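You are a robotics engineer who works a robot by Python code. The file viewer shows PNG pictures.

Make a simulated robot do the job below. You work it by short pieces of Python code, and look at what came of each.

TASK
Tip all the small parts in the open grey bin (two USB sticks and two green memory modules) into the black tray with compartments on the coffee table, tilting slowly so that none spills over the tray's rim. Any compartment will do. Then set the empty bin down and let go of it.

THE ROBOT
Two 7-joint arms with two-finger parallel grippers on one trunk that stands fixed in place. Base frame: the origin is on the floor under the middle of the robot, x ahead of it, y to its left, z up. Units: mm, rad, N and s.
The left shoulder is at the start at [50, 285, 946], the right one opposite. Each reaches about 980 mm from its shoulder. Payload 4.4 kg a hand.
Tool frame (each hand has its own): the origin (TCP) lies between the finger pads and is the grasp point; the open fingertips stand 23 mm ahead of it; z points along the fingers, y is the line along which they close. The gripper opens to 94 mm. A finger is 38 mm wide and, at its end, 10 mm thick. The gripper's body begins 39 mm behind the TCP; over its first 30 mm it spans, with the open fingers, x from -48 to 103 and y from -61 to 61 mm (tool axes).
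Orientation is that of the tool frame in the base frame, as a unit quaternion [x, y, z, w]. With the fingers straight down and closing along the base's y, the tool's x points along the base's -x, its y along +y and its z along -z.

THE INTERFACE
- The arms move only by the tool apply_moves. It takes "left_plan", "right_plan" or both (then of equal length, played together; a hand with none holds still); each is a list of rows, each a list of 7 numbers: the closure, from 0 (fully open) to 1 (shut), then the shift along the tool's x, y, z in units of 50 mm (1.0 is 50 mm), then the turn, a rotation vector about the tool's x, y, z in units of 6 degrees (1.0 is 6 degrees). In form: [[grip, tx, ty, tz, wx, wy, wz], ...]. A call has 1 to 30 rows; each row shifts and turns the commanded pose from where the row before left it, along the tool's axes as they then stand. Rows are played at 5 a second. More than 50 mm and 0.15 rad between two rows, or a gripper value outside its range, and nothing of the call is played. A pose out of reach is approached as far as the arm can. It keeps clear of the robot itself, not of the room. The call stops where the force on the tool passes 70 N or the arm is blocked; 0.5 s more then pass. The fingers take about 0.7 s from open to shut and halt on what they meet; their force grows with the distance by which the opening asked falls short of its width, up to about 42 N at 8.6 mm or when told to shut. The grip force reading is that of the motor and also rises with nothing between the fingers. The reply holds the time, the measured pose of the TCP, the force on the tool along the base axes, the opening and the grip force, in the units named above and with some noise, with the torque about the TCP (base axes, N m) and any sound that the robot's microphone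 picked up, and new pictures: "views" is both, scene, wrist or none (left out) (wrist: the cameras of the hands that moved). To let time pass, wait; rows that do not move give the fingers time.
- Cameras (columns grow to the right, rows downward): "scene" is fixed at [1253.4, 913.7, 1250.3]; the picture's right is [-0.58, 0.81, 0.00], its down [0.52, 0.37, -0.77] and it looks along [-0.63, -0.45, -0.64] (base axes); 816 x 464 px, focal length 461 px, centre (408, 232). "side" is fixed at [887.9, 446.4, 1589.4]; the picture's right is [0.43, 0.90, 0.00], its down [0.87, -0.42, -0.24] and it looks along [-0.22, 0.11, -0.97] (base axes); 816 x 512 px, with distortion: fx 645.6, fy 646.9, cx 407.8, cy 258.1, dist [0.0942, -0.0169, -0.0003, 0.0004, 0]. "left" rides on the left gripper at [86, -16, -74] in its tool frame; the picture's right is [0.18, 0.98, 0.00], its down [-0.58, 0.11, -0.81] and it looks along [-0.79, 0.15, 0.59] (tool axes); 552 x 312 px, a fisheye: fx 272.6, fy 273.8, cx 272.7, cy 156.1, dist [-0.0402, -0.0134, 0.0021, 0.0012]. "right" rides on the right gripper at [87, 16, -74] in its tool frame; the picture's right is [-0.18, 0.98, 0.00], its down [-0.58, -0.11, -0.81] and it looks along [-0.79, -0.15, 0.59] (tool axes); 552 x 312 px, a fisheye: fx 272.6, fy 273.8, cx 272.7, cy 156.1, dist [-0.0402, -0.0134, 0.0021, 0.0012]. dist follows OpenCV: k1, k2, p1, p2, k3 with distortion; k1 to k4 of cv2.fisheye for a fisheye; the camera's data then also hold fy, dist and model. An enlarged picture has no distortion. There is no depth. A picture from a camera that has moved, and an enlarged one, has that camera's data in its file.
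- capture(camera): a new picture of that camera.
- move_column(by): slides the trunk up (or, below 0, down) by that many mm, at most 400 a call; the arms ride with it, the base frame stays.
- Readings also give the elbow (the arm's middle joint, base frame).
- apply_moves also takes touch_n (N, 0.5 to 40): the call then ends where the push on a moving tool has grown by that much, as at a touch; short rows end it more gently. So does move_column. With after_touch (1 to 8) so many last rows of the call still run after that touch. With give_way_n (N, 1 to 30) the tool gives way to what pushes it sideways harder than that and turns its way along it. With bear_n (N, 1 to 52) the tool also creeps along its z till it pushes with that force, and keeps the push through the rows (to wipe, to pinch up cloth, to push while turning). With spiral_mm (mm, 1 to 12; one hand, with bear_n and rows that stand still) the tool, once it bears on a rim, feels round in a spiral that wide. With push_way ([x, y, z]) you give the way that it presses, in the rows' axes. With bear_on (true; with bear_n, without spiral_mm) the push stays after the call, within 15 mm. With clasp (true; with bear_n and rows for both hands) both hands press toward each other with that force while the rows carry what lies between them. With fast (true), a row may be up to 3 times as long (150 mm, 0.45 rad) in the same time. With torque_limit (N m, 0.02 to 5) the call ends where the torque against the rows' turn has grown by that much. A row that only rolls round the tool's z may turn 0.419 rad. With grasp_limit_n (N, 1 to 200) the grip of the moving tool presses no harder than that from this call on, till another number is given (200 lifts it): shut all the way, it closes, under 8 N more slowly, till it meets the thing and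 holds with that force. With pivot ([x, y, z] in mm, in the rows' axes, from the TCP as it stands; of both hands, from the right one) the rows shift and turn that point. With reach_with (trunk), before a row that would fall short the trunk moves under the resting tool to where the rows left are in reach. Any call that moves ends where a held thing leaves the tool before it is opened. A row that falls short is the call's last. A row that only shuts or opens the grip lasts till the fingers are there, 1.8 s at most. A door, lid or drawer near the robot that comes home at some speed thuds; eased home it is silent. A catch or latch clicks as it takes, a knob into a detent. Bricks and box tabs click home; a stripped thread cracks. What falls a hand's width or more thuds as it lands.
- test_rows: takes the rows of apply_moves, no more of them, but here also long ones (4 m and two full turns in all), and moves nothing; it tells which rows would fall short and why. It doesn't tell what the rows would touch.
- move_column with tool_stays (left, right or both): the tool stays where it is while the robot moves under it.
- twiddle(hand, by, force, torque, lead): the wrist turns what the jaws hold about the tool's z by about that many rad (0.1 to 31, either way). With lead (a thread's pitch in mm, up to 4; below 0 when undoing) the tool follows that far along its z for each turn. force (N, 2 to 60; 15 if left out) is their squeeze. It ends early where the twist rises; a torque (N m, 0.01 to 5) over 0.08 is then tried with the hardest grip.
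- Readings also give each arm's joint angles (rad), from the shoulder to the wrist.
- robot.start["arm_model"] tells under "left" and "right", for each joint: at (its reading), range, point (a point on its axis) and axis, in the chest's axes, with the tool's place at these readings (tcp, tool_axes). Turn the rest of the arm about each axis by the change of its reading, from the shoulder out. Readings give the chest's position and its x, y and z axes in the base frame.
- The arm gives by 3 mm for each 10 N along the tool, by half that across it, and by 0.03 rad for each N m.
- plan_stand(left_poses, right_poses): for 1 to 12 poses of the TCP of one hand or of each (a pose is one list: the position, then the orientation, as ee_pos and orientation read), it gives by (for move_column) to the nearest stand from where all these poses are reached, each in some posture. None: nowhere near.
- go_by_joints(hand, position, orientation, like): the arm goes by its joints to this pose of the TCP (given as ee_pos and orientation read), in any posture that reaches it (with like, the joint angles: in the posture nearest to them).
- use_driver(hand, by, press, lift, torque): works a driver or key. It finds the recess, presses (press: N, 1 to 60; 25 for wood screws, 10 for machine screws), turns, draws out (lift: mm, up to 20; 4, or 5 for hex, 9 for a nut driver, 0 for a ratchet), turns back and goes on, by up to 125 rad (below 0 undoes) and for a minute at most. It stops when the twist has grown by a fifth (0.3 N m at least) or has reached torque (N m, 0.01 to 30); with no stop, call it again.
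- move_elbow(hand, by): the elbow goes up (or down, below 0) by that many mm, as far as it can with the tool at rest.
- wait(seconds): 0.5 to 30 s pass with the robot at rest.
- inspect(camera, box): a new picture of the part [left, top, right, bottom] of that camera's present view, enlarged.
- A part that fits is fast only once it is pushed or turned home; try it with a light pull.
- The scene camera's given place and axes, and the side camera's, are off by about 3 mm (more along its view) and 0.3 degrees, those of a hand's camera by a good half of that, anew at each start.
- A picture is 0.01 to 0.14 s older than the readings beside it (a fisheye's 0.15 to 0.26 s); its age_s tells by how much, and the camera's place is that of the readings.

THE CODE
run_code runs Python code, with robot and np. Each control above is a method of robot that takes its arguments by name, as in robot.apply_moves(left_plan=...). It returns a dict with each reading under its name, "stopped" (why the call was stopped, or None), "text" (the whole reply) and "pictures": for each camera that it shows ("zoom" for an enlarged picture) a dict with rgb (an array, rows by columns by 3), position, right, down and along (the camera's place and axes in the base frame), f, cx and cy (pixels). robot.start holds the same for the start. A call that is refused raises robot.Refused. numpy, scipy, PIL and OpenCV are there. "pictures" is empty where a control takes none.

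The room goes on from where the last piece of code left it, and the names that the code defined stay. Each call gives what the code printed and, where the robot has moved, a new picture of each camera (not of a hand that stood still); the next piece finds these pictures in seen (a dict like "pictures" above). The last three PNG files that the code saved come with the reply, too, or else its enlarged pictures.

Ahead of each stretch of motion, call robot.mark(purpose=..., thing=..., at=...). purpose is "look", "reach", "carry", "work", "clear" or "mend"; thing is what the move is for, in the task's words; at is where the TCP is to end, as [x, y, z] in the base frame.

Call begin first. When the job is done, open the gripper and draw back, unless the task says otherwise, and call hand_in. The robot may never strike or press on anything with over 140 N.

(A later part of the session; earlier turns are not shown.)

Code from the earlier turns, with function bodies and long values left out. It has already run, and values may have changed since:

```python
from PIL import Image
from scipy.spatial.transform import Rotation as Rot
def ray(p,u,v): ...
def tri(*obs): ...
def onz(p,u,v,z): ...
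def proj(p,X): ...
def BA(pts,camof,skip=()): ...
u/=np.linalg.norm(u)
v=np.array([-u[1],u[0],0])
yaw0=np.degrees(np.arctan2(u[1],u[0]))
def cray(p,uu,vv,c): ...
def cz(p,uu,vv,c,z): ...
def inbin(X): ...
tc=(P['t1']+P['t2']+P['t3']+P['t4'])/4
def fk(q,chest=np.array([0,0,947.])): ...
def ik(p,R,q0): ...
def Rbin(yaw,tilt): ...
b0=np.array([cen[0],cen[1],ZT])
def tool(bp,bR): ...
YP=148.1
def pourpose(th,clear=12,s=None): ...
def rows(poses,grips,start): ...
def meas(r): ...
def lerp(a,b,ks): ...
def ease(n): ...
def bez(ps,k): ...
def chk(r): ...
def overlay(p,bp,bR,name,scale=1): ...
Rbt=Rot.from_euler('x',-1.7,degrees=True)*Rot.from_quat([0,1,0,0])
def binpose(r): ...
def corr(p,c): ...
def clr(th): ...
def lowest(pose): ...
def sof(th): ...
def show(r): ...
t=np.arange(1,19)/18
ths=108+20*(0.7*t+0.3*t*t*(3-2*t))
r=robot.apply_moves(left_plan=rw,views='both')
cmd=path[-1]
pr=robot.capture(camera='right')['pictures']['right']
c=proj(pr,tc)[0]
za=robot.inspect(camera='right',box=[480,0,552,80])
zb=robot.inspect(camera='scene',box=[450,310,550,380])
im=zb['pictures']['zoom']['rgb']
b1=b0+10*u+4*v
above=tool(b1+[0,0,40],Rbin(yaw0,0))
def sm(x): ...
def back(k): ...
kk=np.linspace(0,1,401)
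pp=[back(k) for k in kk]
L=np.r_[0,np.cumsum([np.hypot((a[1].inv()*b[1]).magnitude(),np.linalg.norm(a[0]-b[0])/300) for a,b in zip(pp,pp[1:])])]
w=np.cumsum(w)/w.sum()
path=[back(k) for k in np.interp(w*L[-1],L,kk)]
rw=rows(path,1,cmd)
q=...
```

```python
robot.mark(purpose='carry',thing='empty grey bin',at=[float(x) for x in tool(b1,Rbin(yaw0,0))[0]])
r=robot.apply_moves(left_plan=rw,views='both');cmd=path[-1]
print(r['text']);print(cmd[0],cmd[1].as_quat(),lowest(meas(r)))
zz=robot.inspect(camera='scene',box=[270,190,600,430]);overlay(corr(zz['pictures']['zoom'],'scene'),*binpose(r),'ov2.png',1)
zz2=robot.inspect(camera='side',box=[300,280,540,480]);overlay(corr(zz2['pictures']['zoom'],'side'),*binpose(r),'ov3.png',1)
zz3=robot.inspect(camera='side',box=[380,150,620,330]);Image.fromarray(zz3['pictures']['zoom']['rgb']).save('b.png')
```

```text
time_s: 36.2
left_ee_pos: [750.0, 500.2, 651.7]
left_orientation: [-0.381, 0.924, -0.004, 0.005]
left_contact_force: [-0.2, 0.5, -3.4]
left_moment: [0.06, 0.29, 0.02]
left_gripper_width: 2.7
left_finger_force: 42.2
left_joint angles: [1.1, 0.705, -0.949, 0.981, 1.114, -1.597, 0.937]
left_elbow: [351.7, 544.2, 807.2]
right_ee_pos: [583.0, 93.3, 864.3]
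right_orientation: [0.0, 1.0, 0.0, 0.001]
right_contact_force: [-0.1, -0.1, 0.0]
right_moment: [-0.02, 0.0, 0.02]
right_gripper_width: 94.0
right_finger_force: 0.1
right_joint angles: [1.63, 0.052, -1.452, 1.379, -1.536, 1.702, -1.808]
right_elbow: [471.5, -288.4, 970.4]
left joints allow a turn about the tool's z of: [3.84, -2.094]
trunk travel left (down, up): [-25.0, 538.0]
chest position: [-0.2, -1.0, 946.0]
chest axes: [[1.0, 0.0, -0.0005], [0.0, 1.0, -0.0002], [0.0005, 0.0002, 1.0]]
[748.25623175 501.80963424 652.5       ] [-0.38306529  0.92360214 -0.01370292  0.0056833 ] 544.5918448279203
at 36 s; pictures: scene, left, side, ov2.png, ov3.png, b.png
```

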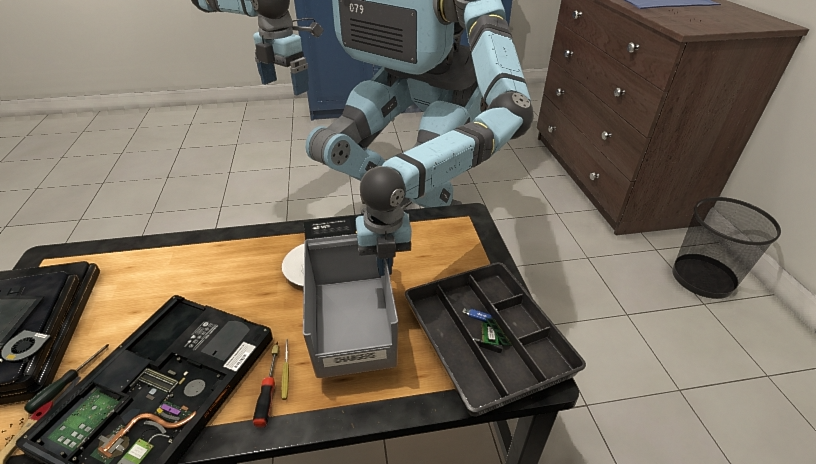

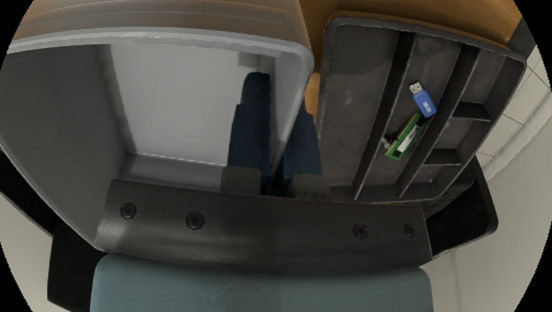

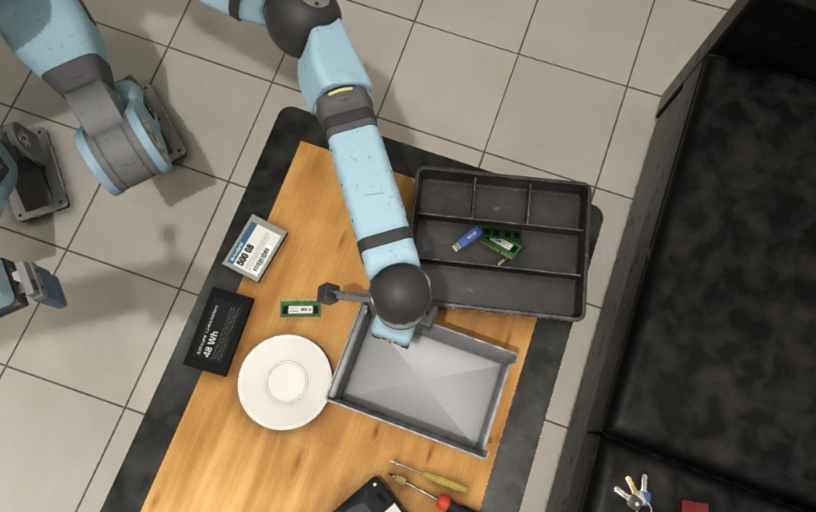

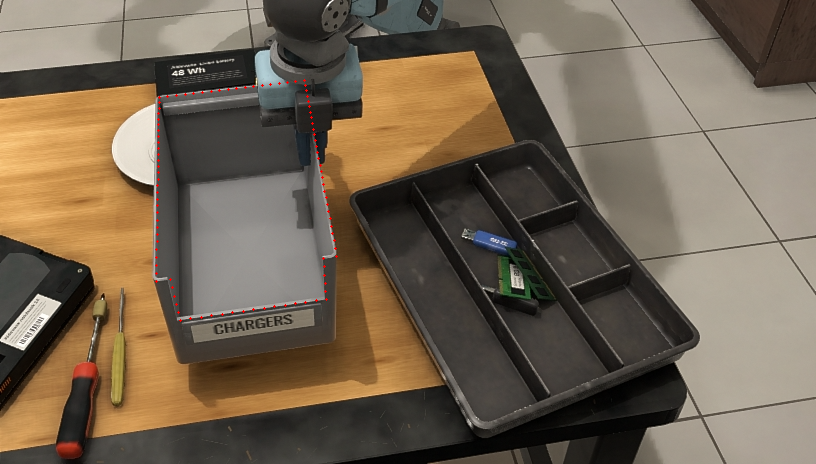

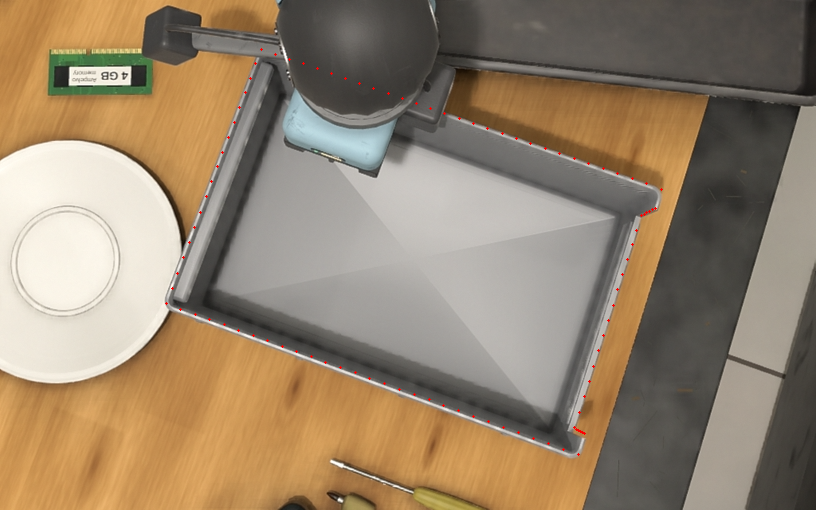

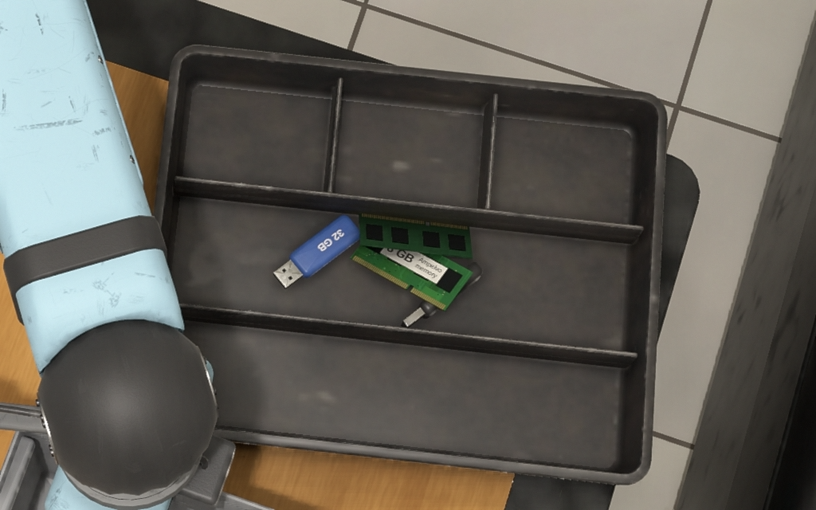

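```python
tgt=(cmd[0]+[0,0,-41],Rot.from_rotvec(-u*np.radians(0.4))*cmd[1])
ks=np.cumsum([4,5,5,5,5,5,4,3,2,2,1])/41
path=lerp(cmd,tgt,ks)
rw=rows(path,1,cmd);chk(rw)
r=robot.apply_moves(left_plan=rw,touch_n=6,views='both')
print(r['text'])
```

```text
rows 11 max step 5.000000000000002 max turn 0.0008513801229240675
time_s: 38.7
left_ee_pos: [749.6, 500.7, 612.6]
left_orientation: [-0.381, 0.925, -0.012, 0.005]
left_contact_force: [0.1, 1.3, -2.5]
left_moment: [-0.03, 0.33, 0.03]
left_gripper_width: 2.7
left_finger_force: 41.9
left_joint angles: [1.052, 0.686, -0.942, 0.941, 1.107, -1.532, 0.915]
left_elbow: [345.0, 539.0, 790.6]
right_ee_pos: [582.8, 93.2, 864.4]
right_orientation: [0.0, 1.0, 0.0, 0.001]
right_contact_force: [0.1, 0.3, -1.6]
right_moment: [0.0, 0.04, -0.01]
right_gripper_width: 94.0
right_finger_force: 0.1
right_joint angles: [1.63, 0.052, -1.452, 1.379, -1.536, 1.702, -1.808]
right_elbow: [471.5, -288.4, 970.4]
left joints allow a turn about the tool's z of: [3.84, -2.094]
trunk travel left (down, up): [-25.0, 538.0]
chest position: [-0.3, -1.1, 946.0]
chest axes: [[1.0, 0.0, -0.0003], [0.0, 1.0, -0.0002], [0.0003, 0.0002, 1.0]]
at 39 s; pictures: scene, left, side
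```

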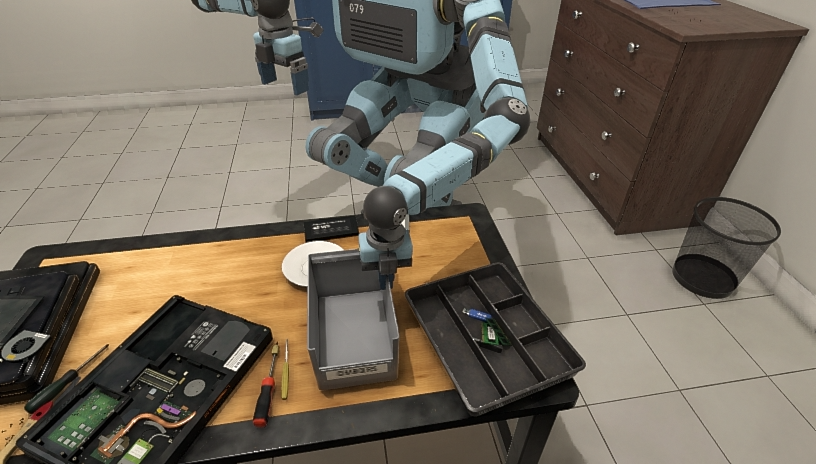

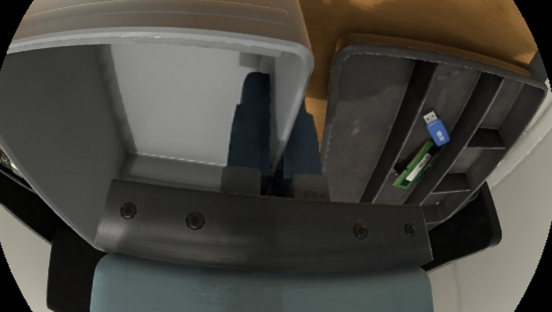

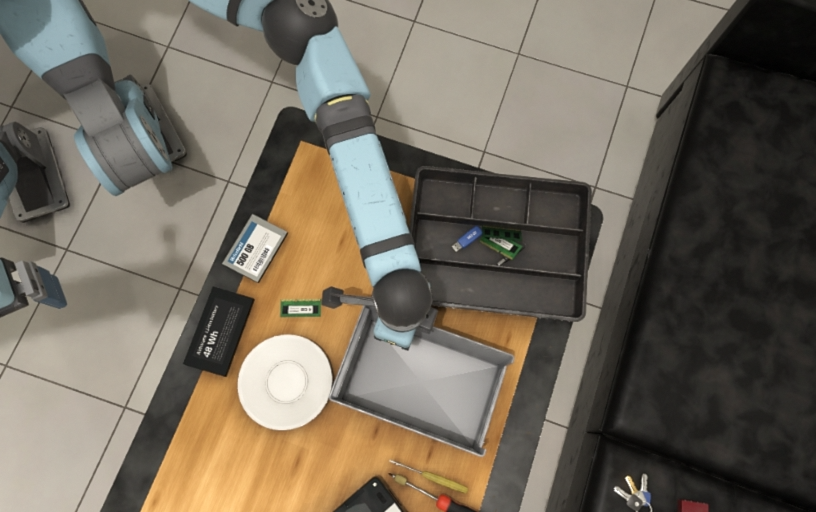

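```python
r=robot.apply_moves(left_plan=[[1,0,0,0.03,0,0,0]],touch_n=6)
print(r['stopped'],r['left_ee_pos'],r['left_contact_force'],r['left_moment'])
if r['left_contact_force'][2]>-1.5:
    cur=meas(r)
    endp=cur[0]+np.array([-110,-25,190])
    robot.mark(purpose='clear',thing='empty grey bin',at=[float(x) for x in endp])
    ks=ease(11)
    path=[cur]*4+[(bez([cur[0],cur[0]+[0,0,90],cur[0]+[0,0,150],endp],k),cur[1]) for k in ks]
    rw=rows(path,[.8,.6,.45,.3]+[.2,.1]+[0]*9,cur);chk(rw)
    r=robot.apply_moves(left_plan=rw,views='both');print(r['text'])
    Image.fromarray(robot.inspect(camera='scene',box=[270,210,600,430])['pictures']['zoom']['rgb']).save('a.png')
    Image.fromarray(robot.inspect(camera='side',box=[220,150,620,480])['pictures']['zoom']['rgb']).save('b.png')
    Image.fromarray(robot.inspect(camera='scene',box=[440,295,540,365])['pictures']['zoom']['rgb']).save('c.png')
```

```text
None [750.0, 501.1, 612.6] [1.4, 0.5, 1.5] [0.11, 0.19, -0.01]
rows 15 max step 29.0811097249937 max turn 0.0
time_s: 44.7
left_ee_pos: [638.7, 475.3, 797.3]
left_orientation: [-0.381, 0.925, -0.011, 0.006]
left_contact_force: [-1.6, -0.2, 0.8]
left_moment: [0.01, -0.01, -0.02]
left_gripper_width: 93.8
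left_finger_force: 0.1
left_joint angles: [1.129, 0.977, -0.894, 1.538, 1.316, -1.834, 1.225]
left_elbow: [278.3, 623.5, 853.3]
right_ee_pos: [582.7, 93.2, 864.5]
right_orientation: [0.0, 1.0, 0.0, 0.001]
right_contact_force: [-1.2, 0.1, -0.1]
right_moment: [-0.04, 0.03, -0.03]
right_gripper_width: 94.0
right_finger_force: 0.1
right_joint angles: [1.63, 0.052, -1.454, 1.379, -1.536, 1.7, -1.808]
right_elbow: [471.5, -288.4, 970.4]
left joints allow a turn about the tool's z of: [4.189, -1.745]
trunk travel left (down, up): [-26.0, 538.0]
chest position: [-0.4, 0.8, 948.2]
chest axes: [[1.0, 0.0, 0.0], [0.0, 1.0, -0.0001], [0.0, 0.0001, 1.0]]
at 45 s; pictures: scene, left, side, a.png, b.png, c.png
```

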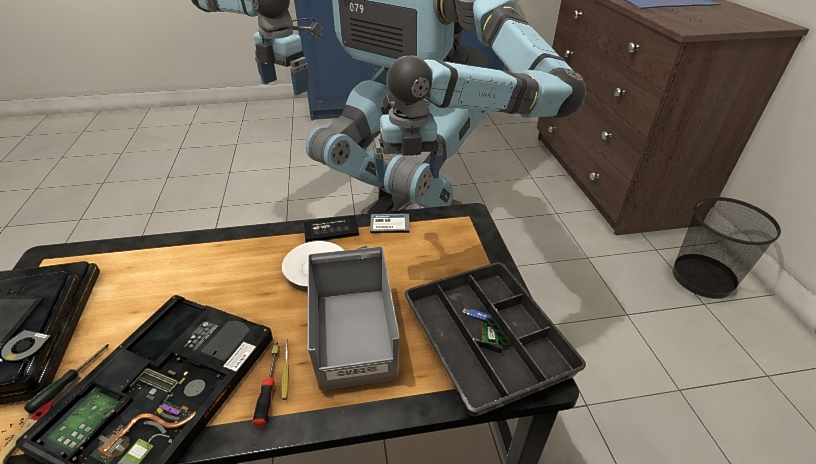

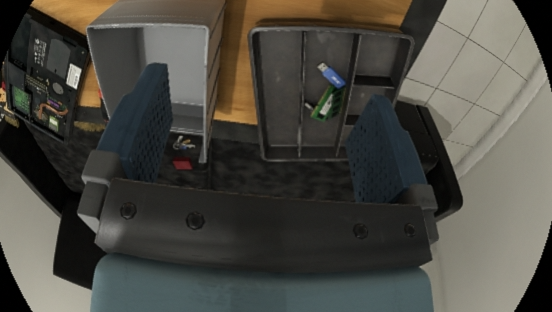

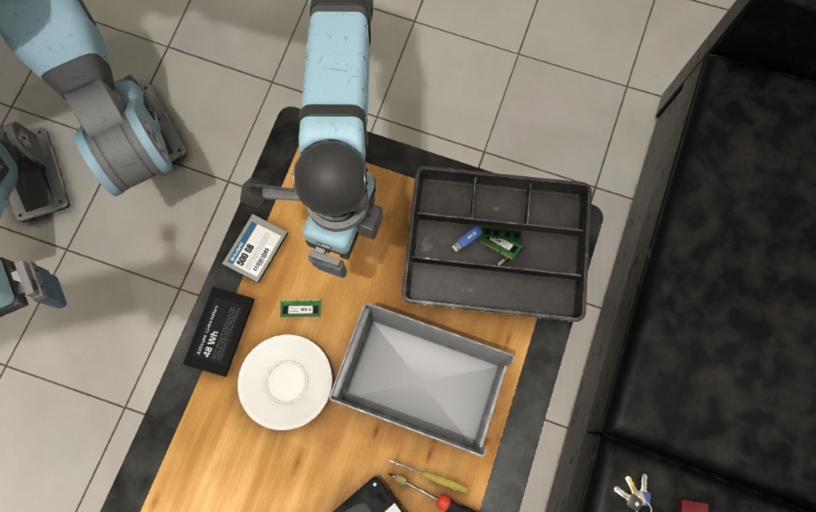

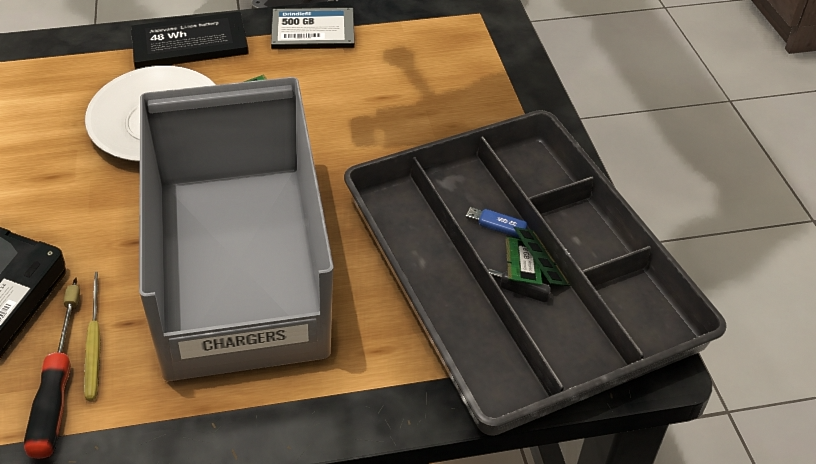

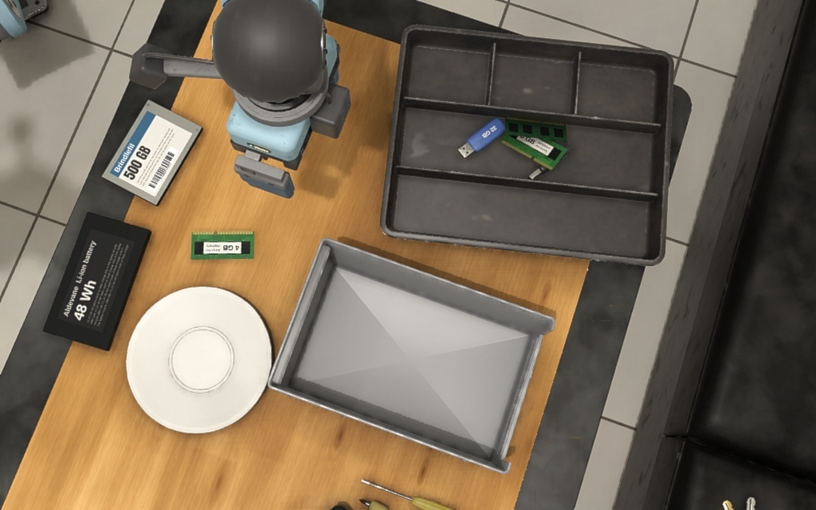

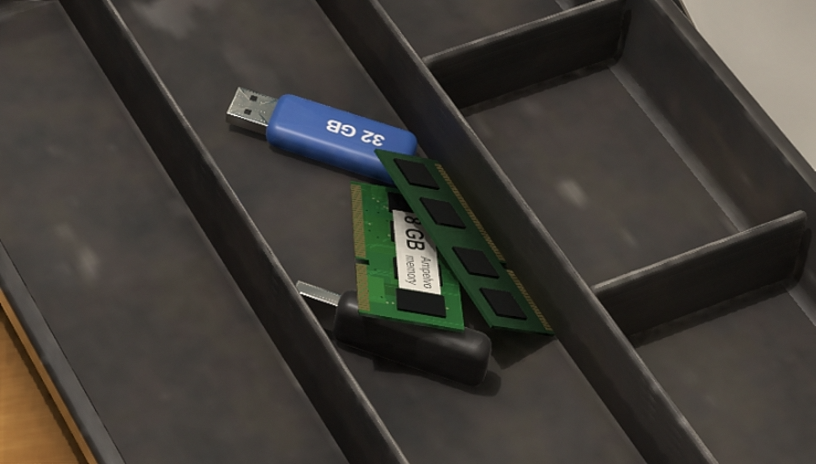

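Request:
hand_in()

```text
Handed in.
```

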